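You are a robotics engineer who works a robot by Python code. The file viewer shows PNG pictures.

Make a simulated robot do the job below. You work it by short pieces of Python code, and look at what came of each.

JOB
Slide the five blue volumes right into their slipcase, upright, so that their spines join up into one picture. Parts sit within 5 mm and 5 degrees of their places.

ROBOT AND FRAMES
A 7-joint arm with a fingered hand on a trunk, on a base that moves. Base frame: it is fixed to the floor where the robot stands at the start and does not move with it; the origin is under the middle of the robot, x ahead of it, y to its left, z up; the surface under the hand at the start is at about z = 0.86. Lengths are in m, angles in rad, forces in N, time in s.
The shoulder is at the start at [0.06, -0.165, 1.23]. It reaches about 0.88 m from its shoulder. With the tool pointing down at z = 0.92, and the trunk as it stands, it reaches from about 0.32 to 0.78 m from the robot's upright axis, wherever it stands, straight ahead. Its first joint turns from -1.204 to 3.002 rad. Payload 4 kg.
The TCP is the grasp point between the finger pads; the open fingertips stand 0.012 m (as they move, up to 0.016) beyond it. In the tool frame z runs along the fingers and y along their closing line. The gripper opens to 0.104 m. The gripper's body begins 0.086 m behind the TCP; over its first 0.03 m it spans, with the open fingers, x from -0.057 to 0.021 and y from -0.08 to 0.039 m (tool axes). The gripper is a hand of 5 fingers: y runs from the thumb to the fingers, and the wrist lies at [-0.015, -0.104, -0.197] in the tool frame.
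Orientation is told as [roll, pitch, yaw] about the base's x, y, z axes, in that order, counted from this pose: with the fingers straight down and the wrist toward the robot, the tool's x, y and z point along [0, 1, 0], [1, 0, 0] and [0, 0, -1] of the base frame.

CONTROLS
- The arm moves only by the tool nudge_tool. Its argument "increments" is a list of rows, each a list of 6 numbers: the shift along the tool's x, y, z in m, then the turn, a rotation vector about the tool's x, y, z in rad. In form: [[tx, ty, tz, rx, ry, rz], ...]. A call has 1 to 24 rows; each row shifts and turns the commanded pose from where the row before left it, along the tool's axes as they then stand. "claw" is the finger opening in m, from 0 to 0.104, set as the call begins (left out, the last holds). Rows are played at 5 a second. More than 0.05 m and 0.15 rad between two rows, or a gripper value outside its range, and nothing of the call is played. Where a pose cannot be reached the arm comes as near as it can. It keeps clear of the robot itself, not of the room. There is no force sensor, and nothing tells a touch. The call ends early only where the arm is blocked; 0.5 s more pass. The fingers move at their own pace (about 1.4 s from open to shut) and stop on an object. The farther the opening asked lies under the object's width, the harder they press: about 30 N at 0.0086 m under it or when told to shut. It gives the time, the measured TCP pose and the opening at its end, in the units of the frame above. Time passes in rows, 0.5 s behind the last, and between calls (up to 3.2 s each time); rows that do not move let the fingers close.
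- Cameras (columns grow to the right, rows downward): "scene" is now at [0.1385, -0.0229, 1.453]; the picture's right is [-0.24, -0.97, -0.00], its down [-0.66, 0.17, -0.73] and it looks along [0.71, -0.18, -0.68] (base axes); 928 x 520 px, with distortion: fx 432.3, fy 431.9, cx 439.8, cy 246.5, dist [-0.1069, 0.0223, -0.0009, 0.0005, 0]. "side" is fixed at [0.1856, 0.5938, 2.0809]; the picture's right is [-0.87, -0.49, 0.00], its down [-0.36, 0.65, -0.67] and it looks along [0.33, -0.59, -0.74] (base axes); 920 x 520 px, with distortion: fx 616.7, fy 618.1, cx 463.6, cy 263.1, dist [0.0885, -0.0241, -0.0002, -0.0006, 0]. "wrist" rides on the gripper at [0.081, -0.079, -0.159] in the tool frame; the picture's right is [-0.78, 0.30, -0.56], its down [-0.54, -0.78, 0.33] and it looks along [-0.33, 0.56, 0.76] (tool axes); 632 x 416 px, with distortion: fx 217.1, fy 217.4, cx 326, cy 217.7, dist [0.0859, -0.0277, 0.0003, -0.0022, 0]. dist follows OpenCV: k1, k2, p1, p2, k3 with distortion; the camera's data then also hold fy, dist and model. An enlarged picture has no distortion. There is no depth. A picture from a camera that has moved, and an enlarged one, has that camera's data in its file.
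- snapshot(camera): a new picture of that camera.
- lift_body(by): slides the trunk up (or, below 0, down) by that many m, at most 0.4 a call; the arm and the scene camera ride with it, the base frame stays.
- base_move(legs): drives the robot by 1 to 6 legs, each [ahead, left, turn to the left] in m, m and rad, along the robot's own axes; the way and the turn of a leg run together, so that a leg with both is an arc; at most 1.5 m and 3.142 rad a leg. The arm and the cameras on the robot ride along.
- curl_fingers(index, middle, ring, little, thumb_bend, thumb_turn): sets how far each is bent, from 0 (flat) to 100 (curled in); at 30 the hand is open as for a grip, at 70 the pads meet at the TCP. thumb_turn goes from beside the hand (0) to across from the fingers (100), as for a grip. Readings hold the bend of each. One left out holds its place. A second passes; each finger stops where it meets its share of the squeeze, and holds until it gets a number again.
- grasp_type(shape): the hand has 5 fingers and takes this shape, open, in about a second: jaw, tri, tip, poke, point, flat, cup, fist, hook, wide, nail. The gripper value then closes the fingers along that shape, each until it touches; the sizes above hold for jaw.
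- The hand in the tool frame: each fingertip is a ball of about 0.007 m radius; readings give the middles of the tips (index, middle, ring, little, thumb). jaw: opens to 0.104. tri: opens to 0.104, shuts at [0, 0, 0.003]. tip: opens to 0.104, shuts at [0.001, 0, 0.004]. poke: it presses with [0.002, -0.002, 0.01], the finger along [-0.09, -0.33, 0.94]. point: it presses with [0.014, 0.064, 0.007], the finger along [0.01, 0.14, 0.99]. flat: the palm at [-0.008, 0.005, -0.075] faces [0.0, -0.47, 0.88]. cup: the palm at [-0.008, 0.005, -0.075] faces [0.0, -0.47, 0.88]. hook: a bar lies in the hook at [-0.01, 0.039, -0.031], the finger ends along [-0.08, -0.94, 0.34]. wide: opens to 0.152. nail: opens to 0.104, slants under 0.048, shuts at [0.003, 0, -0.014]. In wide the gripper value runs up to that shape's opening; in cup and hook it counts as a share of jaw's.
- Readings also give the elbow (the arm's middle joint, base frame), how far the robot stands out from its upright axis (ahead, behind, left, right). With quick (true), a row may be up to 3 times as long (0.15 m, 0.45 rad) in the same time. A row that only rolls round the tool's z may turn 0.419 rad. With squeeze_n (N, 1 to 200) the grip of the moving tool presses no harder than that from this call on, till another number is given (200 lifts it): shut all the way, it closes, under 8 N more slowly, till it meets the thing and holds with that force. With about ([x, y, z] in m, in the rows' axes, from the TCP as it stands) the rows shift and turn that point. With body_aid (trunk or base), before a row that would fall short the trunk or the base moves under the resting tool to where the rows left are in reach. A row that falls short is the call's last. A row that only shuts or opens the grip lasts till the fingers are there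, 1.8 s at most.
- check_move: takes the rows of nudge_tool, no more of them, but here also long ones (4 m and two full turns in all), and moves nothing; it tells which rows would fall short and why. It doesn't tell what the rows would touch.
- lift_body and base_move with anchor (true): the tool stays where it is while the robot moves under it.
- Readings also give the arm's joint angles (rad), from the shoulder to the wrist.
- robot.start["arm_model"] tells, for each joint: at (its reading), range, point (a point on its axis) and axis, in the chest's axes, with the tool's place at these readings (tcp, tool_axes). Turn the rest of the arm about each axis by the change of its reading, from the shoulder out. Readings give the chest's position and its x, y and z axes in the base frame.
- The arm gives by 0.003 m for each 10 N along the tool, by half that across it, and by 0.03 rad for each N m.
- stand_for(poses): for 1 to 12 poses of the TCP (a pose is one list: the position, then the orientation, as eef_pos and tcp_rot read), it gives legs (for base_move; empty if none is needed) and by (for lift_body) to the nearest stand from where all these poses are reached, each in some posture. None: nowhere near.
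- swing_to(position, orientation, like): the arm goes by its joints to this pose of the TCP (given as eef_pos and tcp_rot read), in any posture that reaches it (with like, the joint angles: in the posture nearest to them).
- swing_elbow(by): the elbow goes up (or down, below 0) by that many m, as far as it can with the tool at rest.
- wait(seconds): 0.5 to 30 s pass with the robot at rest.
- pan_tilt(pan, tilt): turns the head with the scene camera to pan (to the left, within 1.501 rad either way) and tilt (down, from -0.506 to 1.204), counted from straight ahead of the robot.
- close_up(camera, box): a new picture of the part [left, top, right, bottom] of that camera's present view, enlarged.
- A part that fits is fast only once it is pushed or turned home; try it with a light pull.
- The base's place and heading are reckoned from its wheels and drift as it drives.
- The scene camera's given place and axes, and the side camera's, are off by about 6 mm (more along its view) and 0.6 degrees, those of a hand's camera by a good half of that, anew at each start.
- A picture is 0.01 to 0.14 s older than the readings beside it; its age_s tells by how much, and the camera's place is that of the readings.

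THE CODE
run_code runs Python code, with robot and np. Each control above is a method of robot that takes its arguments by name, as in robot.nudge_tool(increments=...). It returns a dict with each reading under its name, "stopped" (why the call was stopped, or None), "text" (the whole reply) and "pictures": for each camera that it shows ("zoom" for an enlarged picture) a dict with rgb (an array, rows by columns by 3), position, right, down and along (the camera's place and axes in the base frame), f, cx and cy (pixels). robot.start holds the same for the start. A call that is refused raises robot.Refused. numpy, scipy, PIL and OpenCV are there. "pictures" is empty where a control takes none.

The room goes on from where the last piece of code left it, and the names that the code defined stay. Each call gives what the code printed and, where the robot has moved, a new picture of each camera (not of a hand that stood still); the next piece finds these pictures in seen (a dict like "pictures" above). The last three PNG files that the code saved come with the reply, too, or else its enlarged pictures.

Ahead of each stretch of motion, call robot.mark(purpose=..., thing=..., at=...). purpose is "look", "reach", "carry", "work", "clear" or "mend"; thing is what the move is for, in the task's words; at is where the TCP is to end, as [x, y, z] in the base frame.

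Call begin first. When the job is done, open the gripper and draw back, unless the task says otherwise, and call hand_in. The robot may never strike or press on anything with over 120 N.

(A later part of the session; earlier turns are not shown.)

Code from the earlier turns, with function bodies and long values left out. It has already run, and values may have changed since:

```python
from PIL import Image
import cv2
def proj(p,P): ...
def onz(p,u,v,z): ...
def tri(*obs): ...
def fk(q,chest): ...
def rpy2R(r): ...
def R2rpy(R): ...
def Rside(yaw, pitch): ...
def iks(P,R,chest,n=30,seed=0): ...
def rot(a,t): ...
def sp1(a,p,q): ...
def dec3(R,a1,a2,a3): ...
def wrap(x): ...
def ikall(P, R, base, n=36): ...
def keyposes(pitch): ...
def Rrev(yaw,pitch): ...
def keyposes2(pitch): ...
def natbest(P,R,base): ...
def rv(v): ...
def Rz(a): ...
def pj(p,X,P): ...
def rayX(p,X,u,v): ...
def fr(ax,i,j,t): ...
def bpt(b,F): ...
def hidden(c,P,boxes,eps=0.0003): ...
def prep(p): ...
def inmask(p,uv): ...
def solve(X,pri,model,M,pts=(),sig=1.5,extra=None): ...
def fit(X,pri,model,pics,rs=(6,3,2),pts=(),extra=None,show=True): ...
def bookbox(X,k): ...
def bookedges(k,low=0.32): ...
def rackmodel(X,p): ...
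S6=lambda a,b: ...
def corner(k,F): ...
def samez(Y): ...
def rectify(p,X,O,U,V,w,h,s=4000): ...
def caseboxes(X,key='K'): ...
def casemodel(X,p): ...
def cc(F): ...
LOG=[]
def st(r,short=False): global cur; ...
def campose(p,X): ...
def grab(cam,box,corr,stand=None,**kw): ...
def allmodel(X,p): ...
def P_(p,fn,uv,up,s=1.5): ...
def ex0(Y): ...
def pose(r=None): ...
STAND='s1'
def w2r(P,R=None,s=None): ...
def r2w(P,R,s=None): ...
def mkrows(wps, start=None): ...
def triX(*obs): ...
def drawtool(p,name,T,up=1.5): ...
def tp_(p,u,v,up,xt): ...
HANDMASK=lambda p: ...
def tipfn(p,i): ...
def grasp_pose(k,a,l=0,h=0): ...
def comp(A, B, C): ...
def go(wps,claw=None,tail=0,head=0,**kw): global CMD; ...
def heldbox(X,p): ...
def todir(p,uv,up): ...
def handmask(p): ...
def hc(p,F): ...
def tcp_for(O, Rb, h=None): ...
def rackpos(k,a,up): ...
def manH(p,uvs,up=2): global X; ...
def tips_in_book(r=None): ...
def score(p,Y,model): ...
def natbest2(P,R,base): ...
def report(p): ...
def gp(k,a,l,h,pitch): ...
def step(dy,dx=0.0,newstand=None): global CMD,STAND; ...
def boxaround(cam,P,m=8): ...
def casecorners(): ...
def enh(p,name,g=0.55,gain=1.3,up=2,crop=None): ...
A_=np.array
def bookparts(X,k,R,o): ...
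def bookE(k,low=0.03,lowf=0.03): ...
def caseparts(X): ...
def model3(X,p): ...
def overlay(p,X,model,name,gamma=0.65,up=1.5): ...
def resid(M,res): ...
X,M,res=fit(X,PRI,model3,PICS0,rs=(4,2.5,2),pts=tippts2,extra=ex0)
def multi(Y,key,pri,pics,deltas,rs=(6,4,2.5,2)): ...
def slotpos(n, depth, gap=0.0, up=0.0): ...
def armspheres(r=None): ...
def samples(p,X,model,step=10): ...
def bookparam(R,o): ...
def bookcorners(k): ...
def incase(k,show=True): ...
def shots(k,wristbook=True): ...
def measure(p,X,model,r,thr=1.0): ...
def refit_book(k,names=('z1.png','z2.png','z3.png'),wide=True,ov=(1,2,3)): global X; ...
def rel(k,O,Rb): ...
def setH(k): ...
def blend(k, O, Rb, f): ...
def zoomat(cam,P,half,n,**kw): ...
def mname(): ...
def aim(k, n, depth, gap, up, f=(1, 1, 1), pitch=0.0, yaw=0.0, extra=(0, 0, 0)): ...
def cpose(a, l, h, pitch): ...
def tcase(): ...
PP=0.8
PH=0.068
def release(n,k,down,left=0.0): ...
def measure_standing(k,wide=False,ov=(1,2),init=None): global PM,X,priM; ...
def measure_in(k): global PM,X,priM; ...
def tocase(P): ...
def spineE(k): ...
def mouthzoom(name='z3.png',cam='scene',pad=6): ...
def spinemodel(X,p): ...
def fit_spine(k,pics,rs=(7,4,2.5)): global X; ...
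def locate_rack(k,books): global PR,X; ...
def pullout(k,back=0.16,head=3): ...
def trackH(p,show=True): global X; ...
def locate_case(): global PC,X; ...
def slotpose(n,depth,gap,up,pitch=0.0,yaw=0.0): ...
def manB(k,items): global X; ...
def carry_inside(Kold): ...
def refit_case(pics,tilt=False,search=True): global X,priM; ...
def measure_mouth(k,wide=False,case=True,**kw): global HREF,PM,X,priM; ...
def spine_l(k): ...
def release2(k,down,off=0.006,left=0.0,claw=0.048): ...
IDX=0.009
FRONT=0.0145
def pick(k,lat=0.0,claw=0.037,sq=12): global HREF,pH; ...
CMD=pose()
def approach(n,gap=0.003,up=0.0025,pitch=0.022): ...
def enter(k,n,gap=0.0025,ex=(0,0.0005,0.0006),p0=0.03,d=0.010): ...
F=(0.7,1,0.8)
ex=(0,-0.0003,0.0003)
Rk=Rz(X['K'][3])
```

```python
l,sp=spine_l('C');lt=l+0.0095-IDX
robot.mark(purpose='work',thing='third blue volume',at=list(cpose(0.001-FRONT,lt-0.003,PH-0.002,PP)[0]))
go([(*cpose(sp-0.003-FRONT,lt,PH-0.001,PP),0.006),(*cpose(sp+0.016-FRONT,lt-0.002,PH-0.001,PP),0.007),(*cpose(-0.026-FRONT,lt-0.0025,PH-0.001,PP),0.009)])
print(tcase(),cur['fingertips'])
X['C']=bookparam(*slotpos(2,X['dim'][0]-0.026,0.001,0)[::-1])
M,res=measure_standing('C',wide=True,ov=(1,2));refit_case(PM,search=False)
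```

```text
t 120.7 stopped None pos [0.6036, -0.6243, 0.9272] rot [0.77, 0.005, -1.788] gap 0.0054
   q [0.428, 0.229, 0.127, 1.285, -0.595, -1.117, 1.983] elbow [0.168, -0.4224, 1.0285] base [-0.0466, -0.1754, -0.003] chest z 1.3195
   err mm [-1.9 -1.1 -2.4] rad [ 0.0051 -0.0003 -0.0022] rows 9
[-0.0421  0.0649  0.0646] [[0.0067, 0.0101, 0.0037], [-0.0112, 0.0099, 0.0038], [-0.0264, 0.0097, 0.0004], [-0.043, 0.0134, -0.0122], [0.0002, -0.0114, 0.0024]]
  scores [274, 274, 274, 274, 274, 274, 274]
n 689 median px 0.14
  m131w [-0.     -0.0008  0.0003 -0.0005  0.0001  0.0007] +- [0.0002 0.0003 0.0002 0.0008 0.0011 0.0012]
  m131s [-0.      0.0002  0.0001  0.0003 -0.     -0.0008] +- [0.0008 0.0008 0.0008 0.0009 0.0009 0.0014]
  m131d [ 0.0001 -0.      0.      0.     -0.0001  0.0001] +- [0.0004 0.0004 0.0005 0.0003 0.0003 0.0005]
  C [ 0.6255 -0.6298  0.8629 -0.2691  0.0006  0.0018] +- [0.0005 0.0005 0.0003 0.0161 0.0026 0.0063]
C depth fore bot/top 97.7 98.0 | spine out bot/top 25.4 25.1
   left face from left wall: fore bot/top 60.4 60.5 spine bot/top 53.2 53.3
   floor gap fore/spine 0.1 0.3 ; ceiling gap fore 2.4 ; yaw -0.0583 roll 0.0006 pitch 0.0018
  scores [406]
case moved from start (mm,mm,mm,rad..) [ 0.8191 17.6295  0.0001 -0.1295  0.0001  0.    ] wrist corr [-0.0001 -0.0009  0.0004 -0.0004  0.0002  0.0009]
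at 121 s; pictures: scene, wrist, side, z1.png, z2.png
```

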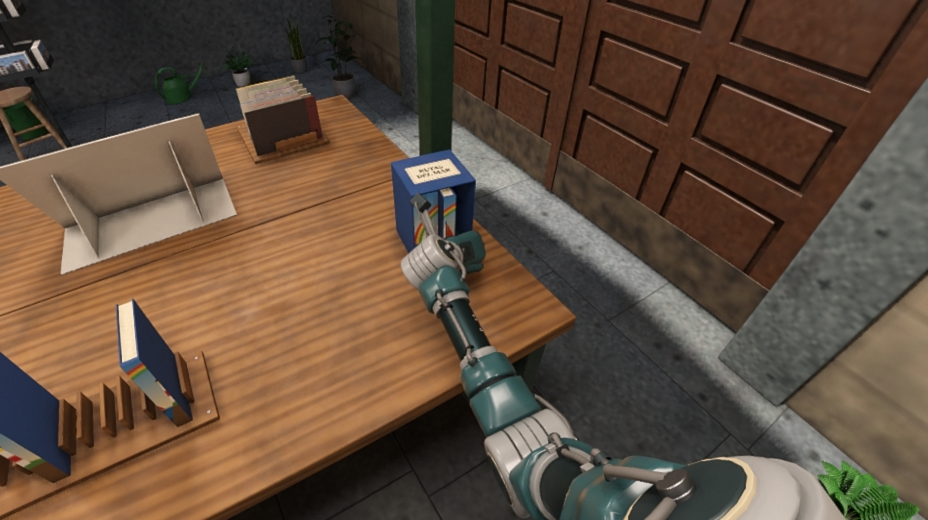

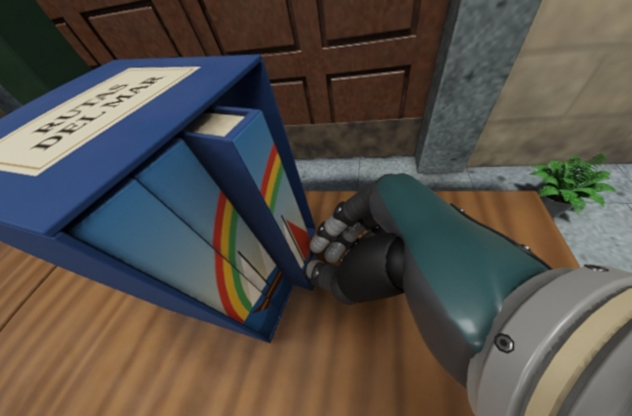

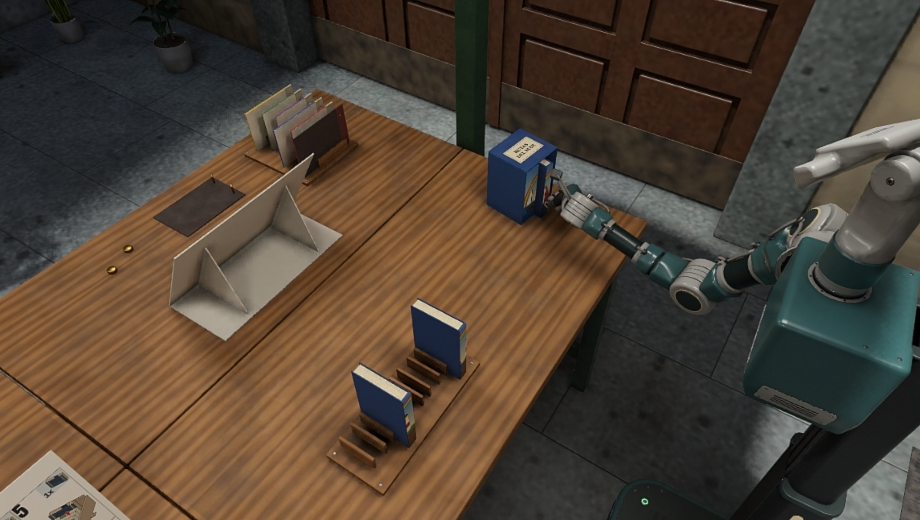

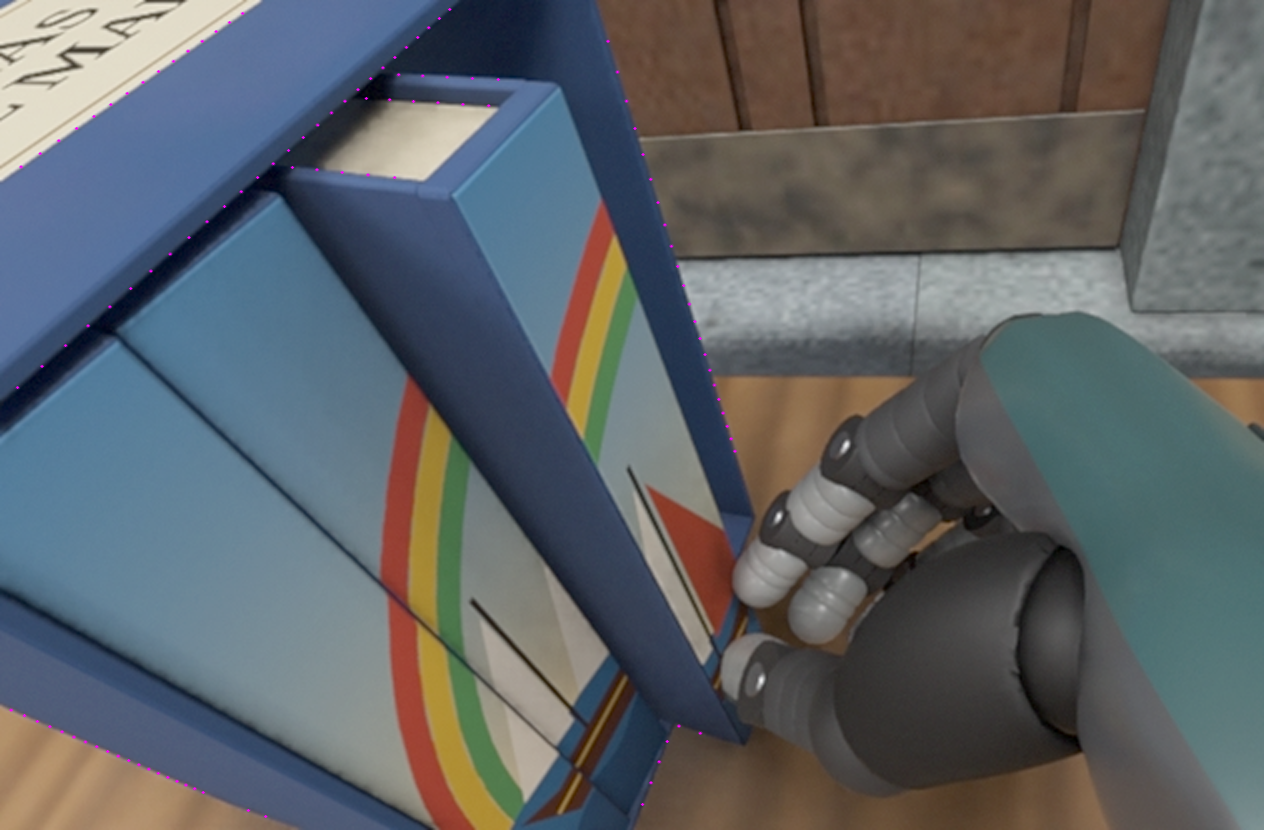

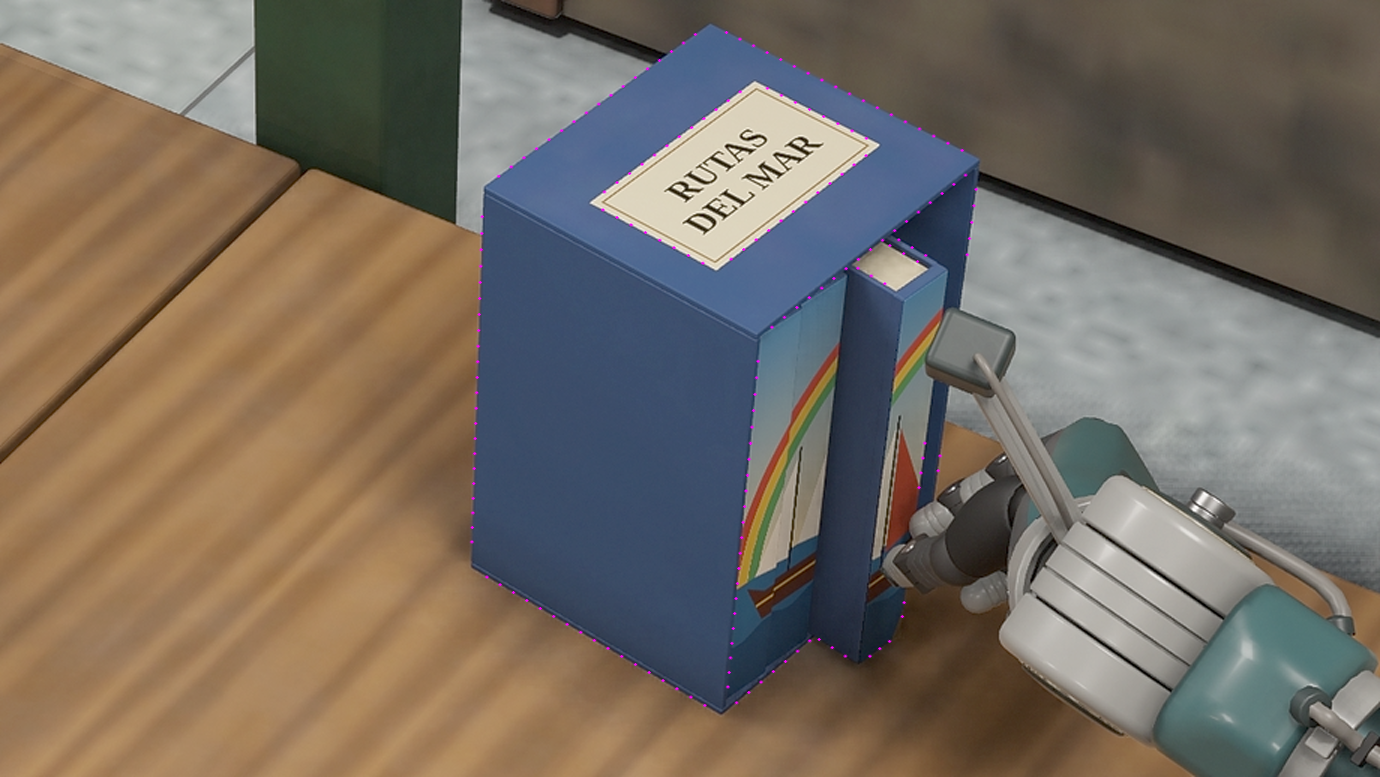

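```python
robot.mark(purpose='work',thing='third blue volume',at=list(cpose(-0.0155,0.0622,PH-0.001,PP)[0]))
go([(*cpose(-0.0155,0.0622,PH-0.001,PP),0.007)])
print(tcase(),cur['fingertips'])
X['C']=bookparam(*slotpos(2,X['dim'][0]-0.002,0.0005,0)[::-1])
measure_in('C');refit_case([dict(p,occ='DAC',books='') for p in PM],search=False);fit_spine('C',PM)
K=X['K'];Dd,W,Hh,t=X['cdim']
zt=zoomat('wrist',K[:3]+Rz(K[3])@[0,W/2-t-0.04,0.187],55,mname())
Image.fromarray(enh(zt['rgb']) if False else cv2.resize(((zt['rgb']/255.)**0.65*255).astype(np.uint8),None,fx=2,fy=2,interpolation=cv2.INTER_CUBIC)).save('z4.png');print(zt['rgb'].shape)
```

```text
t 122.7 stopped None pos [0.6299, -0.6273, 0.9281] rot [0.772, 0.005, -1.788] gap 0.0052
   q [0.515, 0.23, 0.115, 1.152, -0.618, -1.073, 2.009] elbow [0.1928, -0.4253, 1.0412] base [-0.0466, -0.1754, -0.003] chest z 1.3196
   err mm [-0.3  0.1 -1.5] rad [ 0.0046 -0.0022 -0.002 ] rows 4
[-0.0158  0.0622  0.0655] [[0.0067, 0.0101, 0.0037], [-0.0112, 0.0099, 0.0038], [-0.0264, 0.0097, 0.0004], [-0.043, 0.0134, -0.0122], [0.0002, -0.0114, 0.0024]]
n 483 median px 0.13
  m132w [ 0.0008 -0.      0.0004  0.0016  0.001   0.0011] +- [0.0002 0.0003 0.0002 0.0009 0.0013 0.0014]
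  m132s [ 0.      0.0001  0.0002  0.0003 -0.0001 -0.0008] +- [0.0009 0.0008 0.0008 0.0009 0.0009 0.0015]
  m132d [ 0.0001 -0.      0.      0.     -0.0002  0.    ] +- [0.0004 0.0004 0.0005 0.0003 0.0003 0.0005]
  scores [307]
case moved from start (mm,mm,mm,rad..) [ 0.9539 17.6552  0.0001 -0.1295  0.0001  0.    ] wrist corr [ 0.0007 -0.      0.0004  0.0016  0.0011  0.0012]
C recess mm -0.8 right face from left wall bot/top [78.1 78.2] [(4, np.float64(0.06)), (9, np.float64(-0.0))]
(415, 632, 3)
at 123 s; pictures: scene, wrist, side, z2.png, z3.png, z4.png
```

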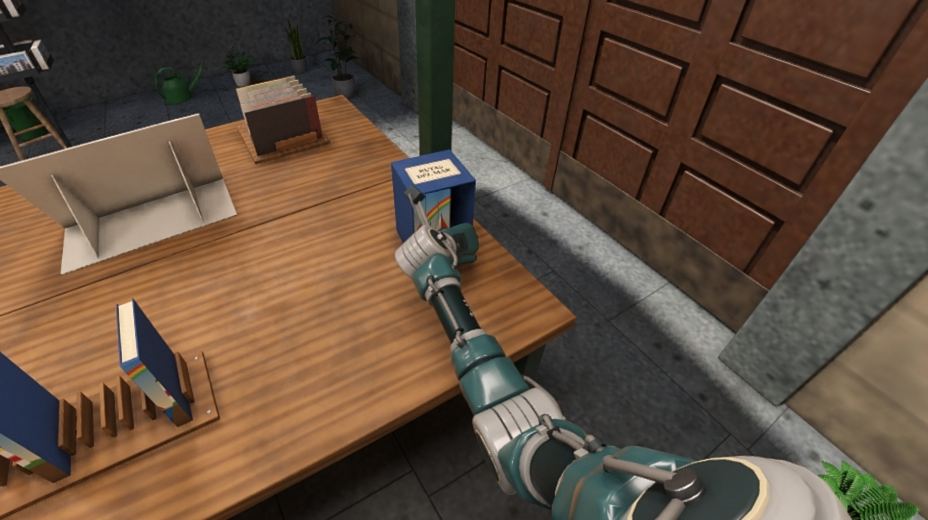

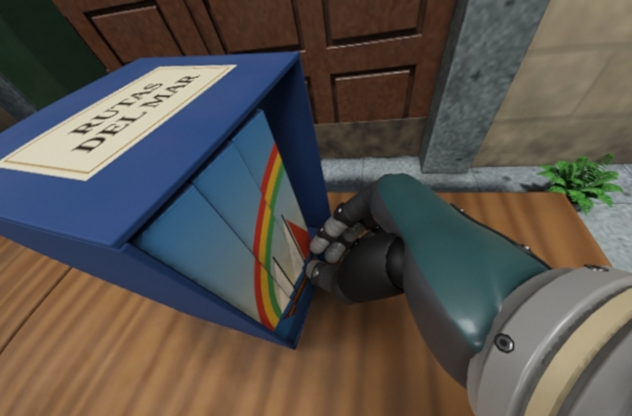

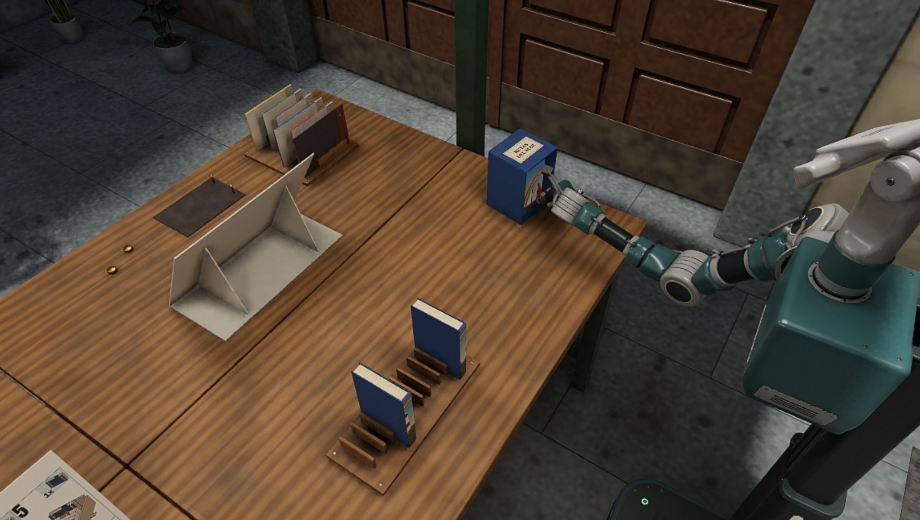

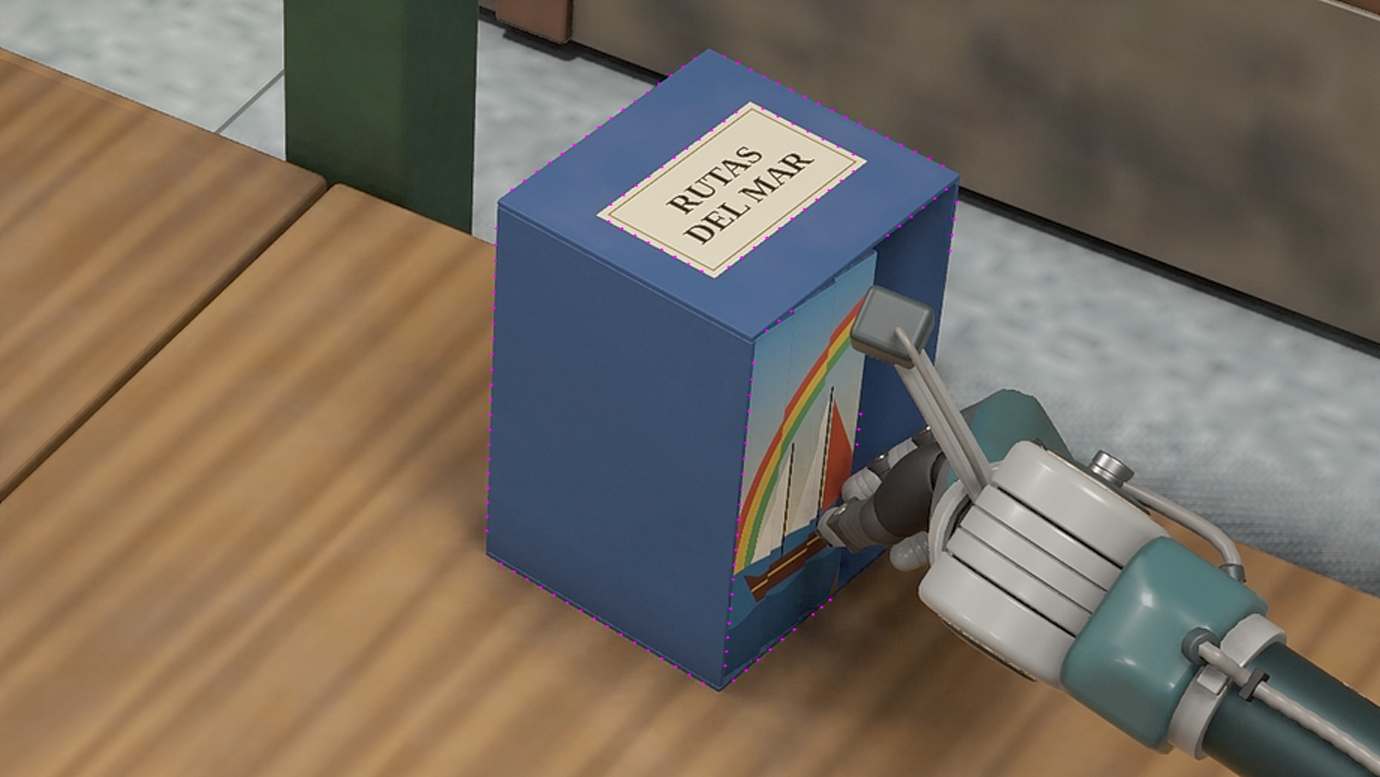

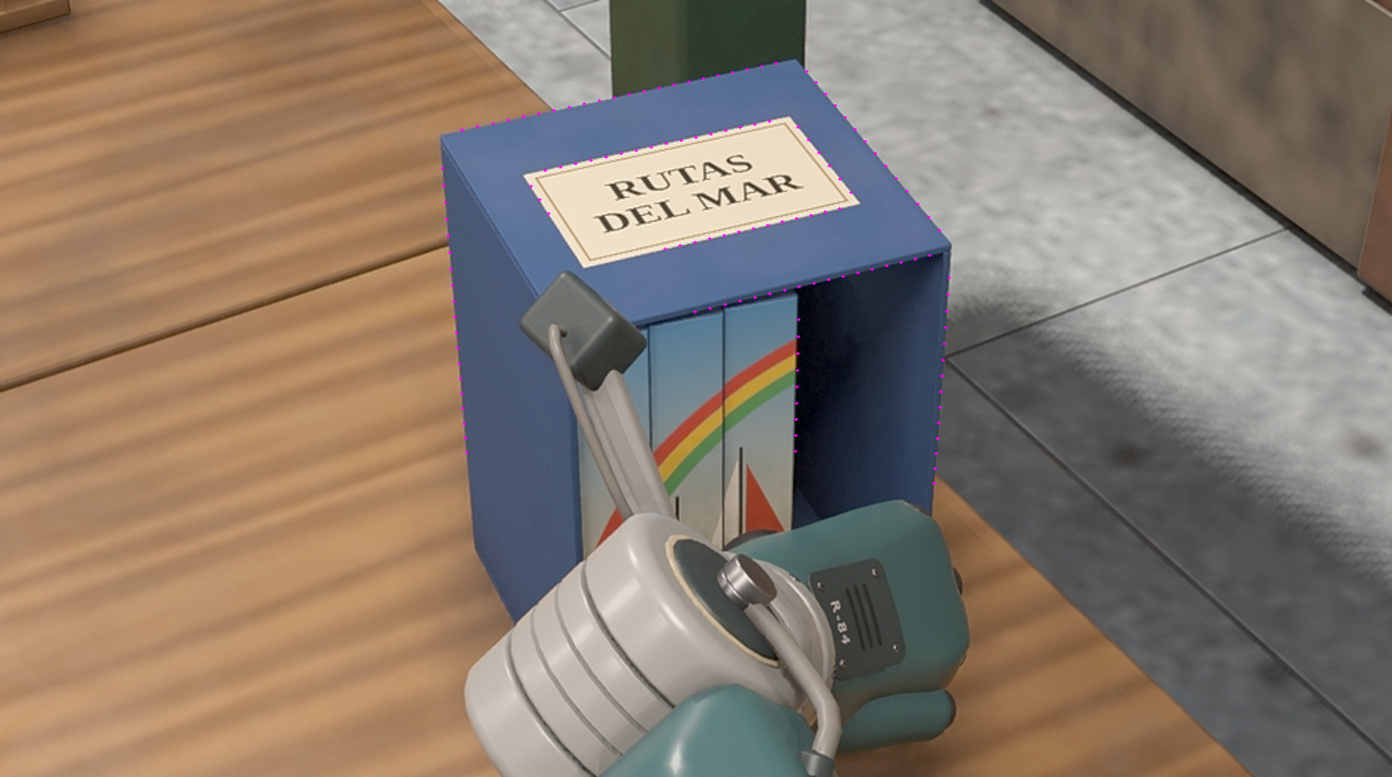

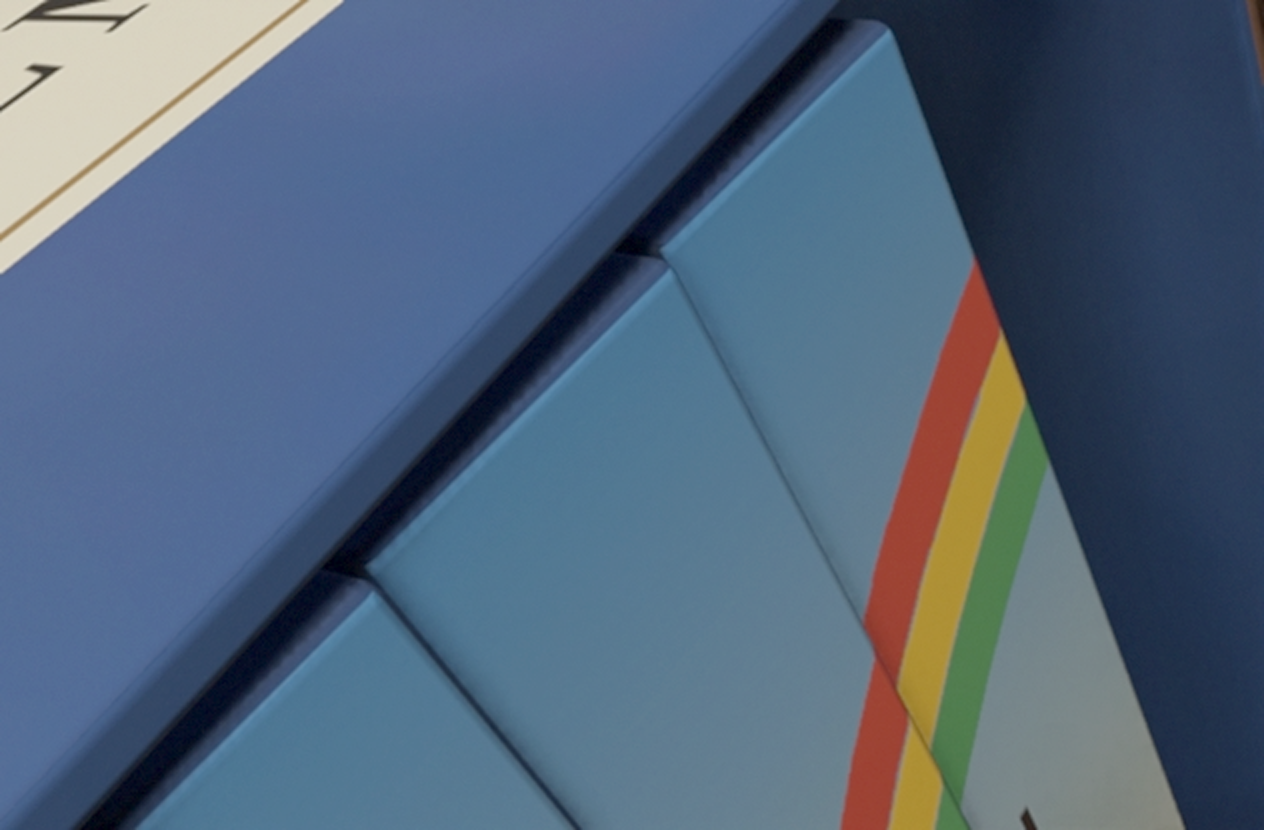

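```python
def onplane(p,u,v,z,up=2):
    o,d=rayX(p,X,(u+0.5)/up-0.5,(v+0.5)/up-0.5);return tocase(o+d*(z-o[2])/d[2])
ztop=X['K'][2]+0.0027+0.1840
for nm,(u,v) in dict(D1=(135,829),D2=(372,595),A1=(367,570),A2=(670,270),C1=(662,252),C2=(890,30)).items(): print(nm,onplane(zt,u,v,ztop))
for p in (0.2,0.35,0.5):
    wp=[(*cpose(-0.04,0.05,0.075,0.6),0.03),(*cpose(-0.025,0.039,0.085,p),0.03),(*cpose(0.045,0.039,0.085,p),0.03)]
    print(p,robot.check_move(increments=mkrows(wp,CMD))['text'][:300])
print(robot.start['arm_model'])
print([ (l['finger_gap'],l['fingertips'],l['bend']) for l in LOG if l['finger_gap']>0.06][:4])
```

```text
D1 [  1.9  10.9 184. ]
D2 [  0.4  25.5 184. ]
A1 [  1.9  26.9 184. ]
A2 [ -0.2  51.5 184. ]
C1 [  1.3  53.1 184. ]
C2 [ -0.9  77.6 184. ]
0.2 every row is in reach
fingertips at the last pose, as now bent (base frame): [[0.698, -0.628, 0.952], [0.694, -0.627, 0.935], [0.687, -0.626, 0.92], [0.672, -0.625, 0.907], [0.7, -0.607, 0.946]]
0.35 every row is in reach
fingertips at the last pose, as now bent (base frame): [[0.698, -0.628, 0.951], [0.692, -0.627, 0.935], [0.683, -0.625, 0.921], [0.666, -0.624, 0.91], [0.7, -0.607, 0.946]]
0.5 every row is in reach
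fingertips at the last pose, as now bent (base frame): [[0.699, -0.628, 0.95], [0.691, -0.626, 0.935], [0.68, -0.624, 0.923], [0.662, -0.623, 0.915], [0.7, -0.607, 0.945]]
{'at': [1.8607, 0.22323, -1.10549, 1.8387, 1.30638, -2.01359, 1.47271], 'range': [[-1.15192, 2.96706], [-0.40143, 2.56563], [-2.56563, 2.56563], [0.03491, 2.51327], [-2.86234, 2.86234], [-2.00713, 2.00713], [-3.00197, 3.00197]], 'point': [[0.0568, -0.0936, 0.0002], [0.0568, -0.1636, 0.0002], [0.152, -0.1861, 0.0289], [0.3755, -0.2213, 0.1056], [0.3744, -0.1289, 0.154], [0.3333, 0.0669, 0.2397], [0.3665, 0.0668, 0.1959]], 'axis': [[0.0, -1.0, 0.0011], [0.2883, -0.0011, -0.9575], [0.9338, -0.2211, 0.2814], [-0.3528, -0.4367, 0.8276], [-0.1892, 0.8995, 0.3939], [0.7924, -0.0971, 0.6023], [0.6051, -0.0003, -0.7962]], 'slides': [False, False, False, False, False, False, False], 'tcp': [0.4385, 0.0818, 0.0429], 'tool_axes': [[-0.0004, 1.0, -0.0007], [1.0, 0.0004, 0.0041], [0.0041, -0.0007, -1.0]]}
[(0.1038, [[0.0063, 0.0576, 0.0032], [-0.011, 0.0585, 0.0049], [-0.0279, 0.0594, 0.0004], [-0.0428, 0.0573, -0.0183], [-0.0011, -0.0594, 0.002]], [30.0, 30.0, 30.0, 30.0, 30.0, 97.0]), (0.1038, [[0.0063, 0.0576, 0.0032], [-0.011, 0.0585, 0.0049], [-0.0279, 0.0594, 0.0004], [-0.0428, 0.0573, -0.0183], [-0.0011, -0.0594, 0.002]], [30.0, 30.0, 30.0, 30.0, 30.0, 97.0]), (0.1034, [[0.0063, 0.0576, 0.0032], [-0.011, 0.0585, 0.0049], [-0.0279, 0.0594, 0.0004], [-0.0428, 0.0573, -0.0183], [-0.0011, -0.0594, 0.002]], [30.0, 30.0, 30.0, 30.0, 30.0, 97.0]), (0.1034, [[0.0063, 0.0576, 0.0032], [-0.011, 0.0585, 0.0049], [-0.0279, 0.0594, 0.0004], [-0.0428, 0.0573, -0.0183], [-0.0011, -0.0594, 0.002]], [30.0, 30.0, 30.0, 30.0, 30.0, 97.0])]
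at 123 s; pictures: scene, wrist, side
```

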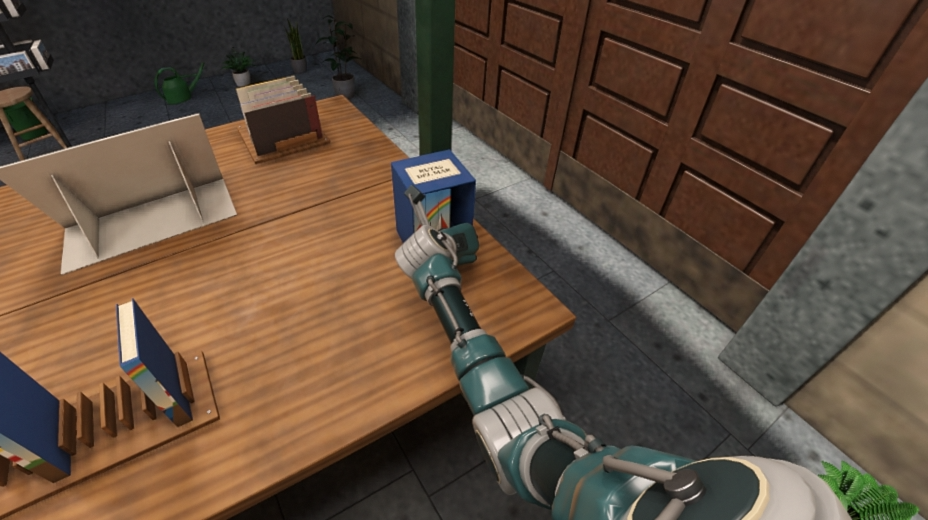

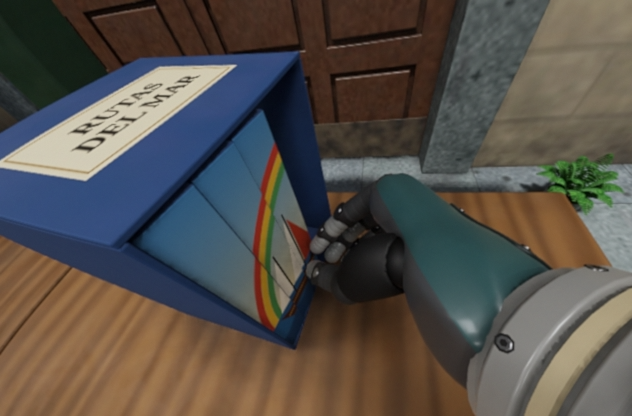

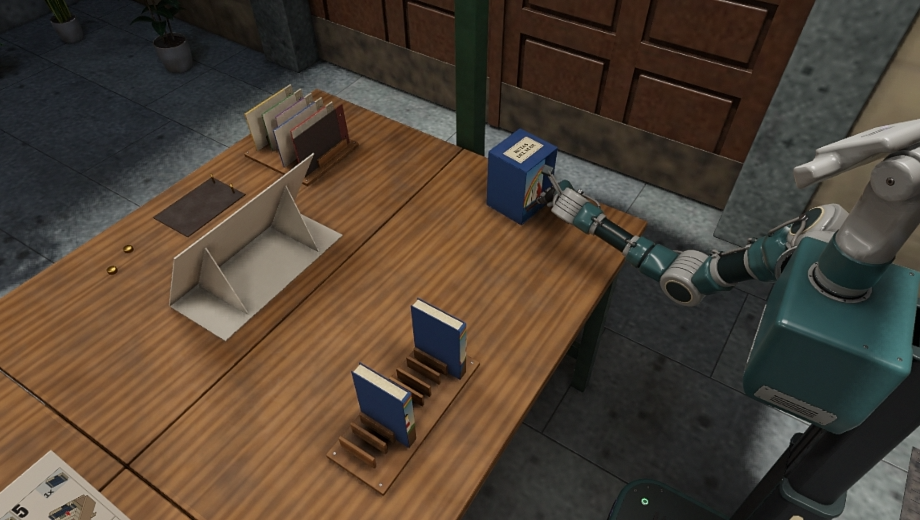

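```python
INSIDE='DAC'
for n_,k in enumerate('DAC'):
    O,Rb=slotpos(n_,X['dim'][0]+(0.0013,0.0008,0.0002)[n_],0.0002*n_,0);X[k]=bookparam(Rb@Rz(-0.087),O)
def cposey(a,l,h,pitch,yaw=0.0):
    P,R=cpose(a,l,h,pitch);return P,Rz(yaw)@R
SP=0.3
robot.mark(purpose='mend',thing='blue volumes in the slipcase',at=list(cpose(0.045,0.039,0.088,SP)[0]))
go([(*cpose(-0.027,0.057,0.070,0.72),0.014),(*cpose(-0.030,0.043,0.083,0.42),0.02),(*cpose(-0.020,0.039,0.088,SP),0.012)],claw=0.104)
print(cur['fingertips'],tcase())
T0=r2w(*pose())[0]
n_='m133';
for c in 'wsd': X[n_+c]=np.zeros(6)
zs=zoomat('side',T0,50,n_);zc=zoomat('scene',T0,65,n_);zw=grab('wrist',[250,140,490,360],['cw',n_+'w'],STAND)
for z,nm in ((zs,'z1.png'),(zc,'z2.png'),(zw,'z3.png')):
    u=2 if z is zw else 1.5
    Image.fromarray(cv2.resize(((z['rgb']/255.)**0.6*255).astype(np.uint8),None,fx=u,fy=u,interpolation=cv2.INTER_CUBIC)).save(nm)
```

```text
t 124.6 stopped None pos [0.6301, -0.6036, 0.9492] rot [1.272, 0.004, -1.79] gap 0.0968
   q [0.356, 0.18, 0.087, 1.206, -1.079, -0.768, 2.693] elbow [0.1471, -0.4065, 1.0096] base [-0.0466, -0.1754, -0.003] chest z 1.3191
   err mm [-0.8  0.1 -1.4] rad [ 0.0036 -0.002  -0.004 ] rows 7
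[[0.0065, 0.0547, 0.0044], [-0.0112, 0.0588, 0.0033], [-0.0276, 0.0601, 0.0008], [-0.043, 0.0559, -0.0193], [0.0002, -0.0584, 0.0014]] [-0.0208  0.039   0.0866]
at 126 s; pictures: scene, wrist, side, z1.png, z2.png, z3.png
```

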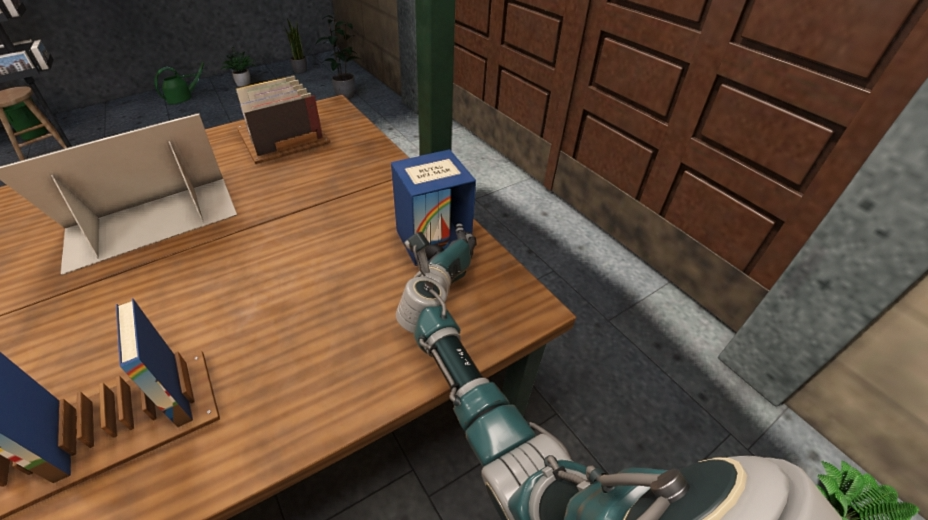

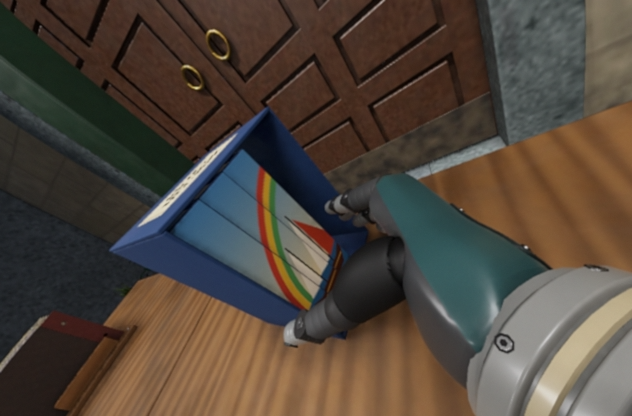

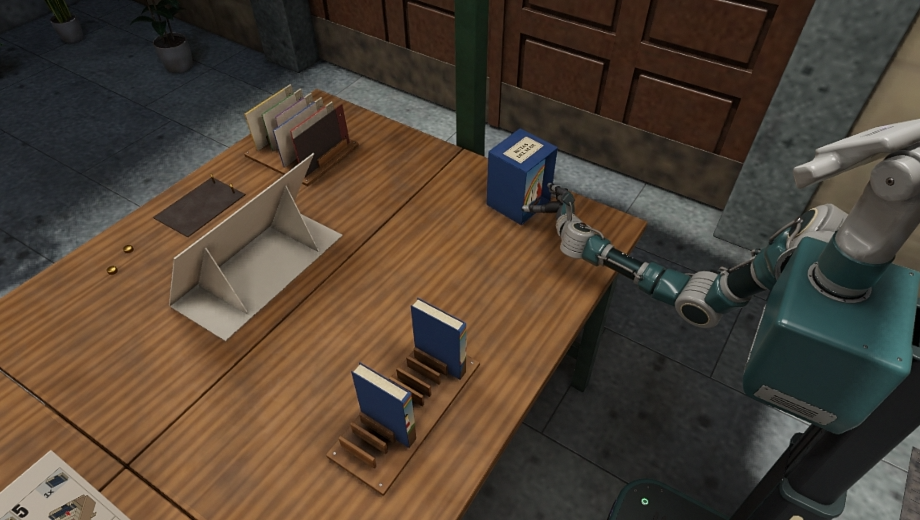

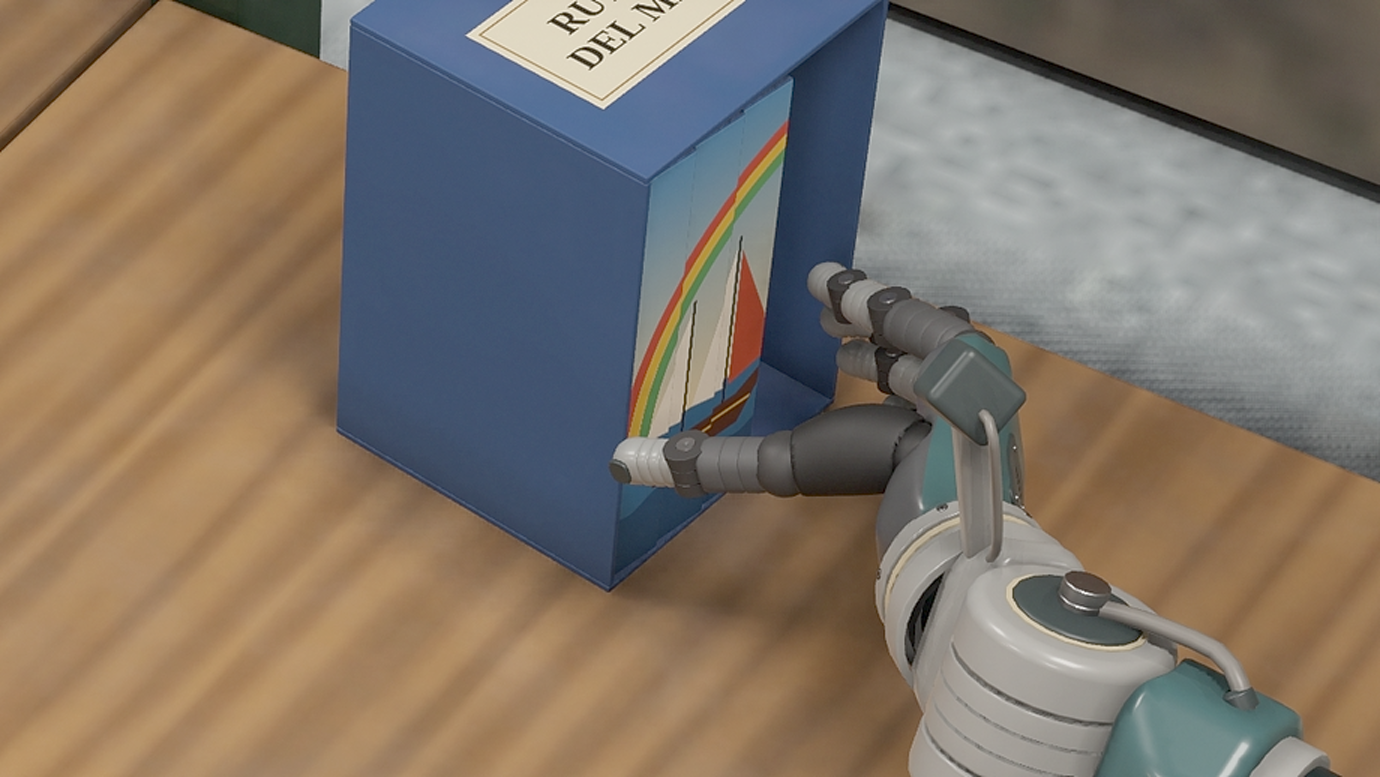

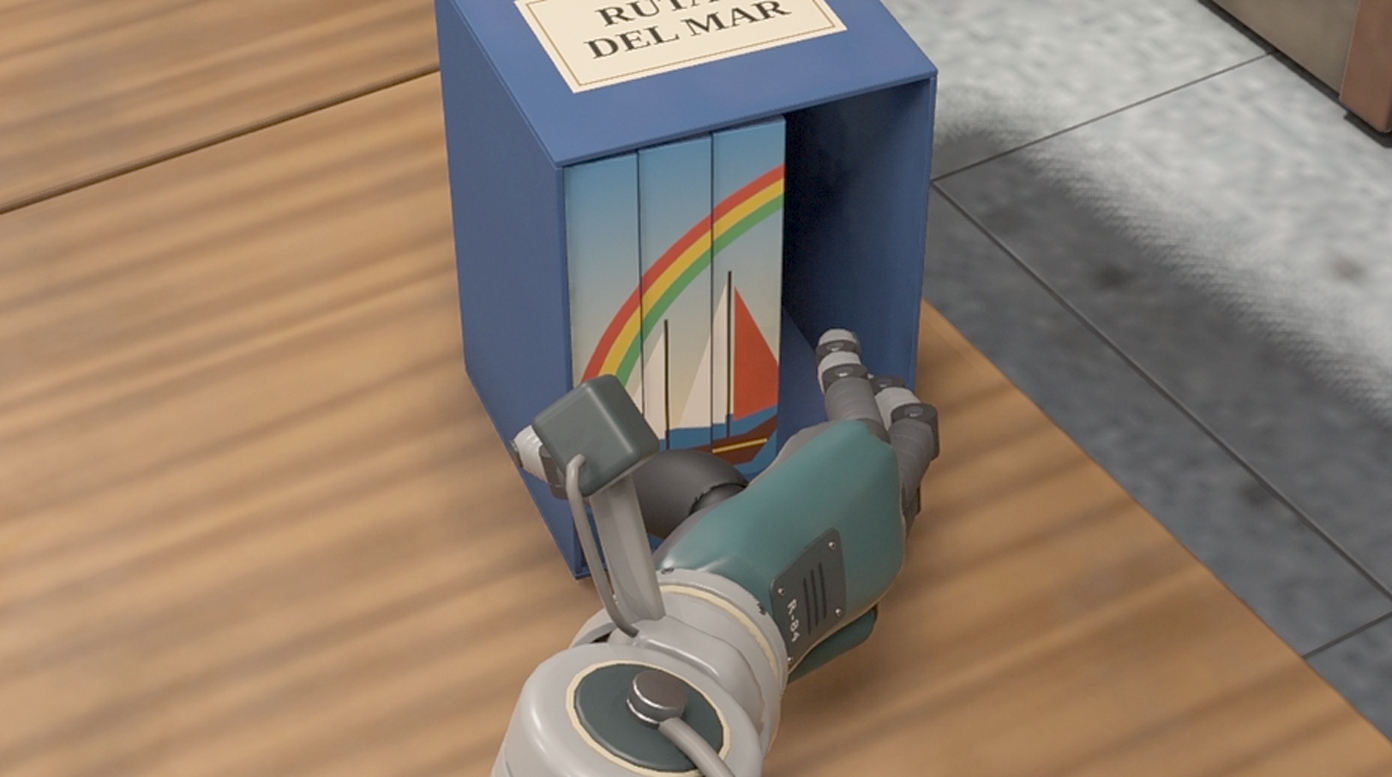

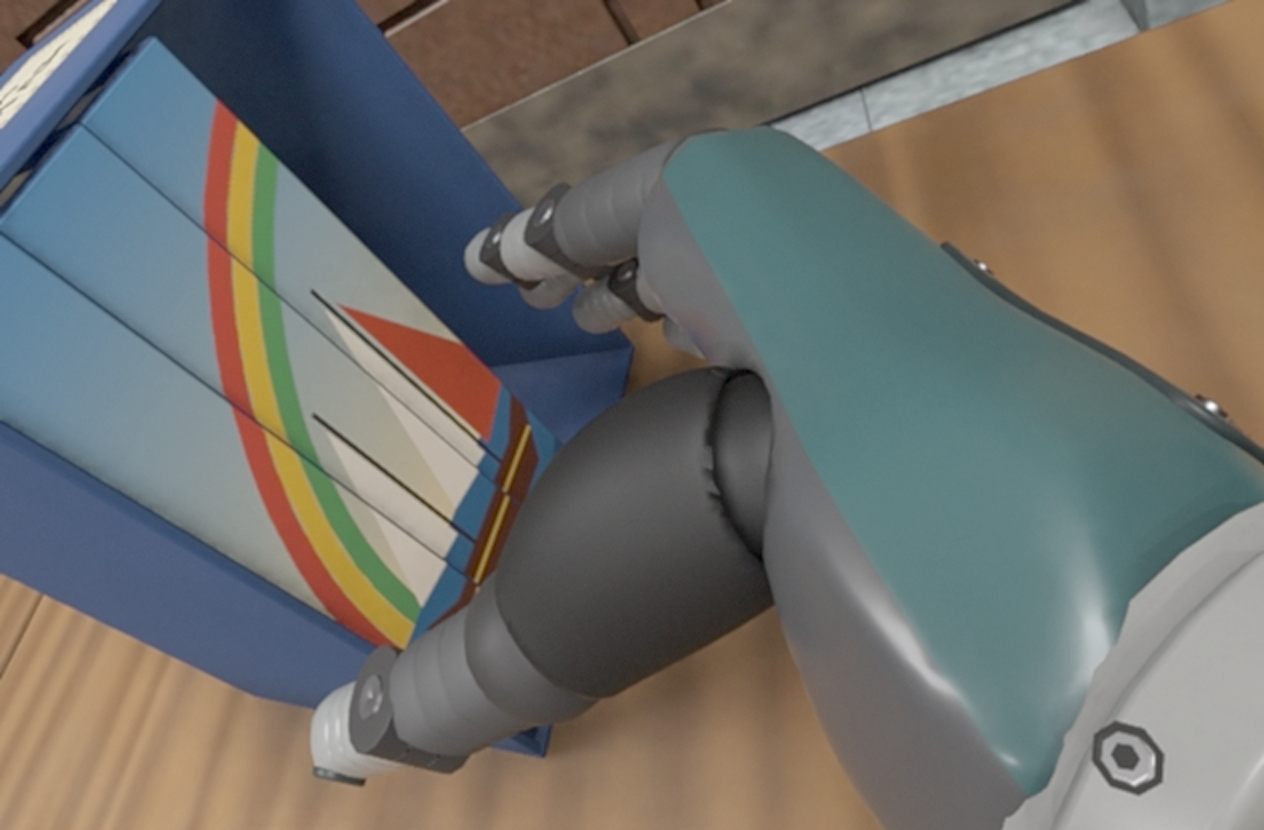

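```python
Pw,Rw=r2w(*pose())
def T_(s,w):
    P,e=triX((zs,(s[0]+.5)/1.5-.5,(s[1]+.5)/1.5-.5),(zw,(w[0]+.5)/2-.5,(w[1]+.5)/2-.5));return (Rw.T@(P-Pw)*1e3).round(1),e
for nm,s,w in [('ttip',(633,461),(345,732)),('tIP',(686,464),(405,712)),('tMCP',(785,463),(535,635)),('tmid',(850,450),(640,535)),('tbase',(905,445),(770,460)),('itip',(826,281),(492,255)),('iDIP',(848,297),(507,250)),('iPIP',(890,313),(560,232)),('iMCP',(955,343),(690,195))]: print(nm,*T_(s,w))
o,d=rayX(zs,X,450,300);print('mm per px',np.linalg.norm(Pw-o)/zs['f']/1.5*1e3)
```

```text
ttip [ -0.4 -58.8   4.8] [0.0009, 0.0009]
tIP [  0.5 -54.4 -15.4] [0.0005, 0.0005]
tMCP [  2.9 -43.1 -49.8] [0.0005, 0.0005]
tmid [  3.8 -29.6 -67.8] [0.0003, 0.0003]
tbase [  8.4 -25.5 -90.5] [0.0021, 0.0021]
itip [ 5.5 56.9  6.3] [0.0008, 0.0008]
iDIP [ 12.5  42.  -15.9] [0.001, 0.001]
iPIP [ 13.   37.1 -37.1] [0.0002, 0.0002]
iMCP [ -0.1  46.  -57.6] [0.0013, 0.0013]
mm per px 0.35453420306948513
at 126 s; pictures: none, as the robot has not moved
```

```python
def blade(depth,l,h,psi,tip,pitch=SP):
    # TCP pose that puts the tool point `tip` at (depth,l,h) of the case
    P,R=cposey(depth,l,h,pitch,psi);return P-R@A_(tip),R
tipg=[-0.011,0.085,-0.011]
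for psi in (0.7,0.8,0.9):
    wp=[(*blade(-0.018,0.105,0.062,psi,tipg),0.03),(*blade(0.10,0.100,0.060,psi,tipg),0.03),(*blade(0.104,0.083,0.060,psi,tipg),0.03)]
    rows=mkrows(wp,CMD);c=robot.check_move(increments=rows);print(psi,len(rows),c['text'][:200],[k for k in c if k not in cur])
```

```text
0.7 12 every row is in reach
fingertips at the last pose, as now bent (base frame): [[0.746, -0.638, 0.933], [0.743, -0.643, 0.917], [0.737, -0.647, 0.902], [0.714, -0.655, 0.893], [0.689, -0.538, 0.929]] ['every row is in reach', 'fingertips at the last pose, as now bent (base frame)']
0.8 13 every row is in reach
fingertips at the last pose, as now bent (base frame): [[0.743, -0.638, 0.933], [0.74, -0.643, 0.917], [0.734, -0.648, 0.902], [0.712, -0.658, 0.893], [0.676, -0.544, 0.929]] ['every row is in reach', 'fingertips at the last pose, as now bent (base frame)']
0.9 14 every row is in reach
fingertips at the last pose, as now bent (base frame): [[0.739, -0.638, 0.933], [0.737, -0.643, 0.917], [0.732, -0.649, 0.902], [0.711, -0.661, 0.893], [0.663, -0.551, 0.929]] ['every row is in reach', 'fingertips at the last pose, as now bent (base frame)']
at 129 s; pictures: scene, wrist, side
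```

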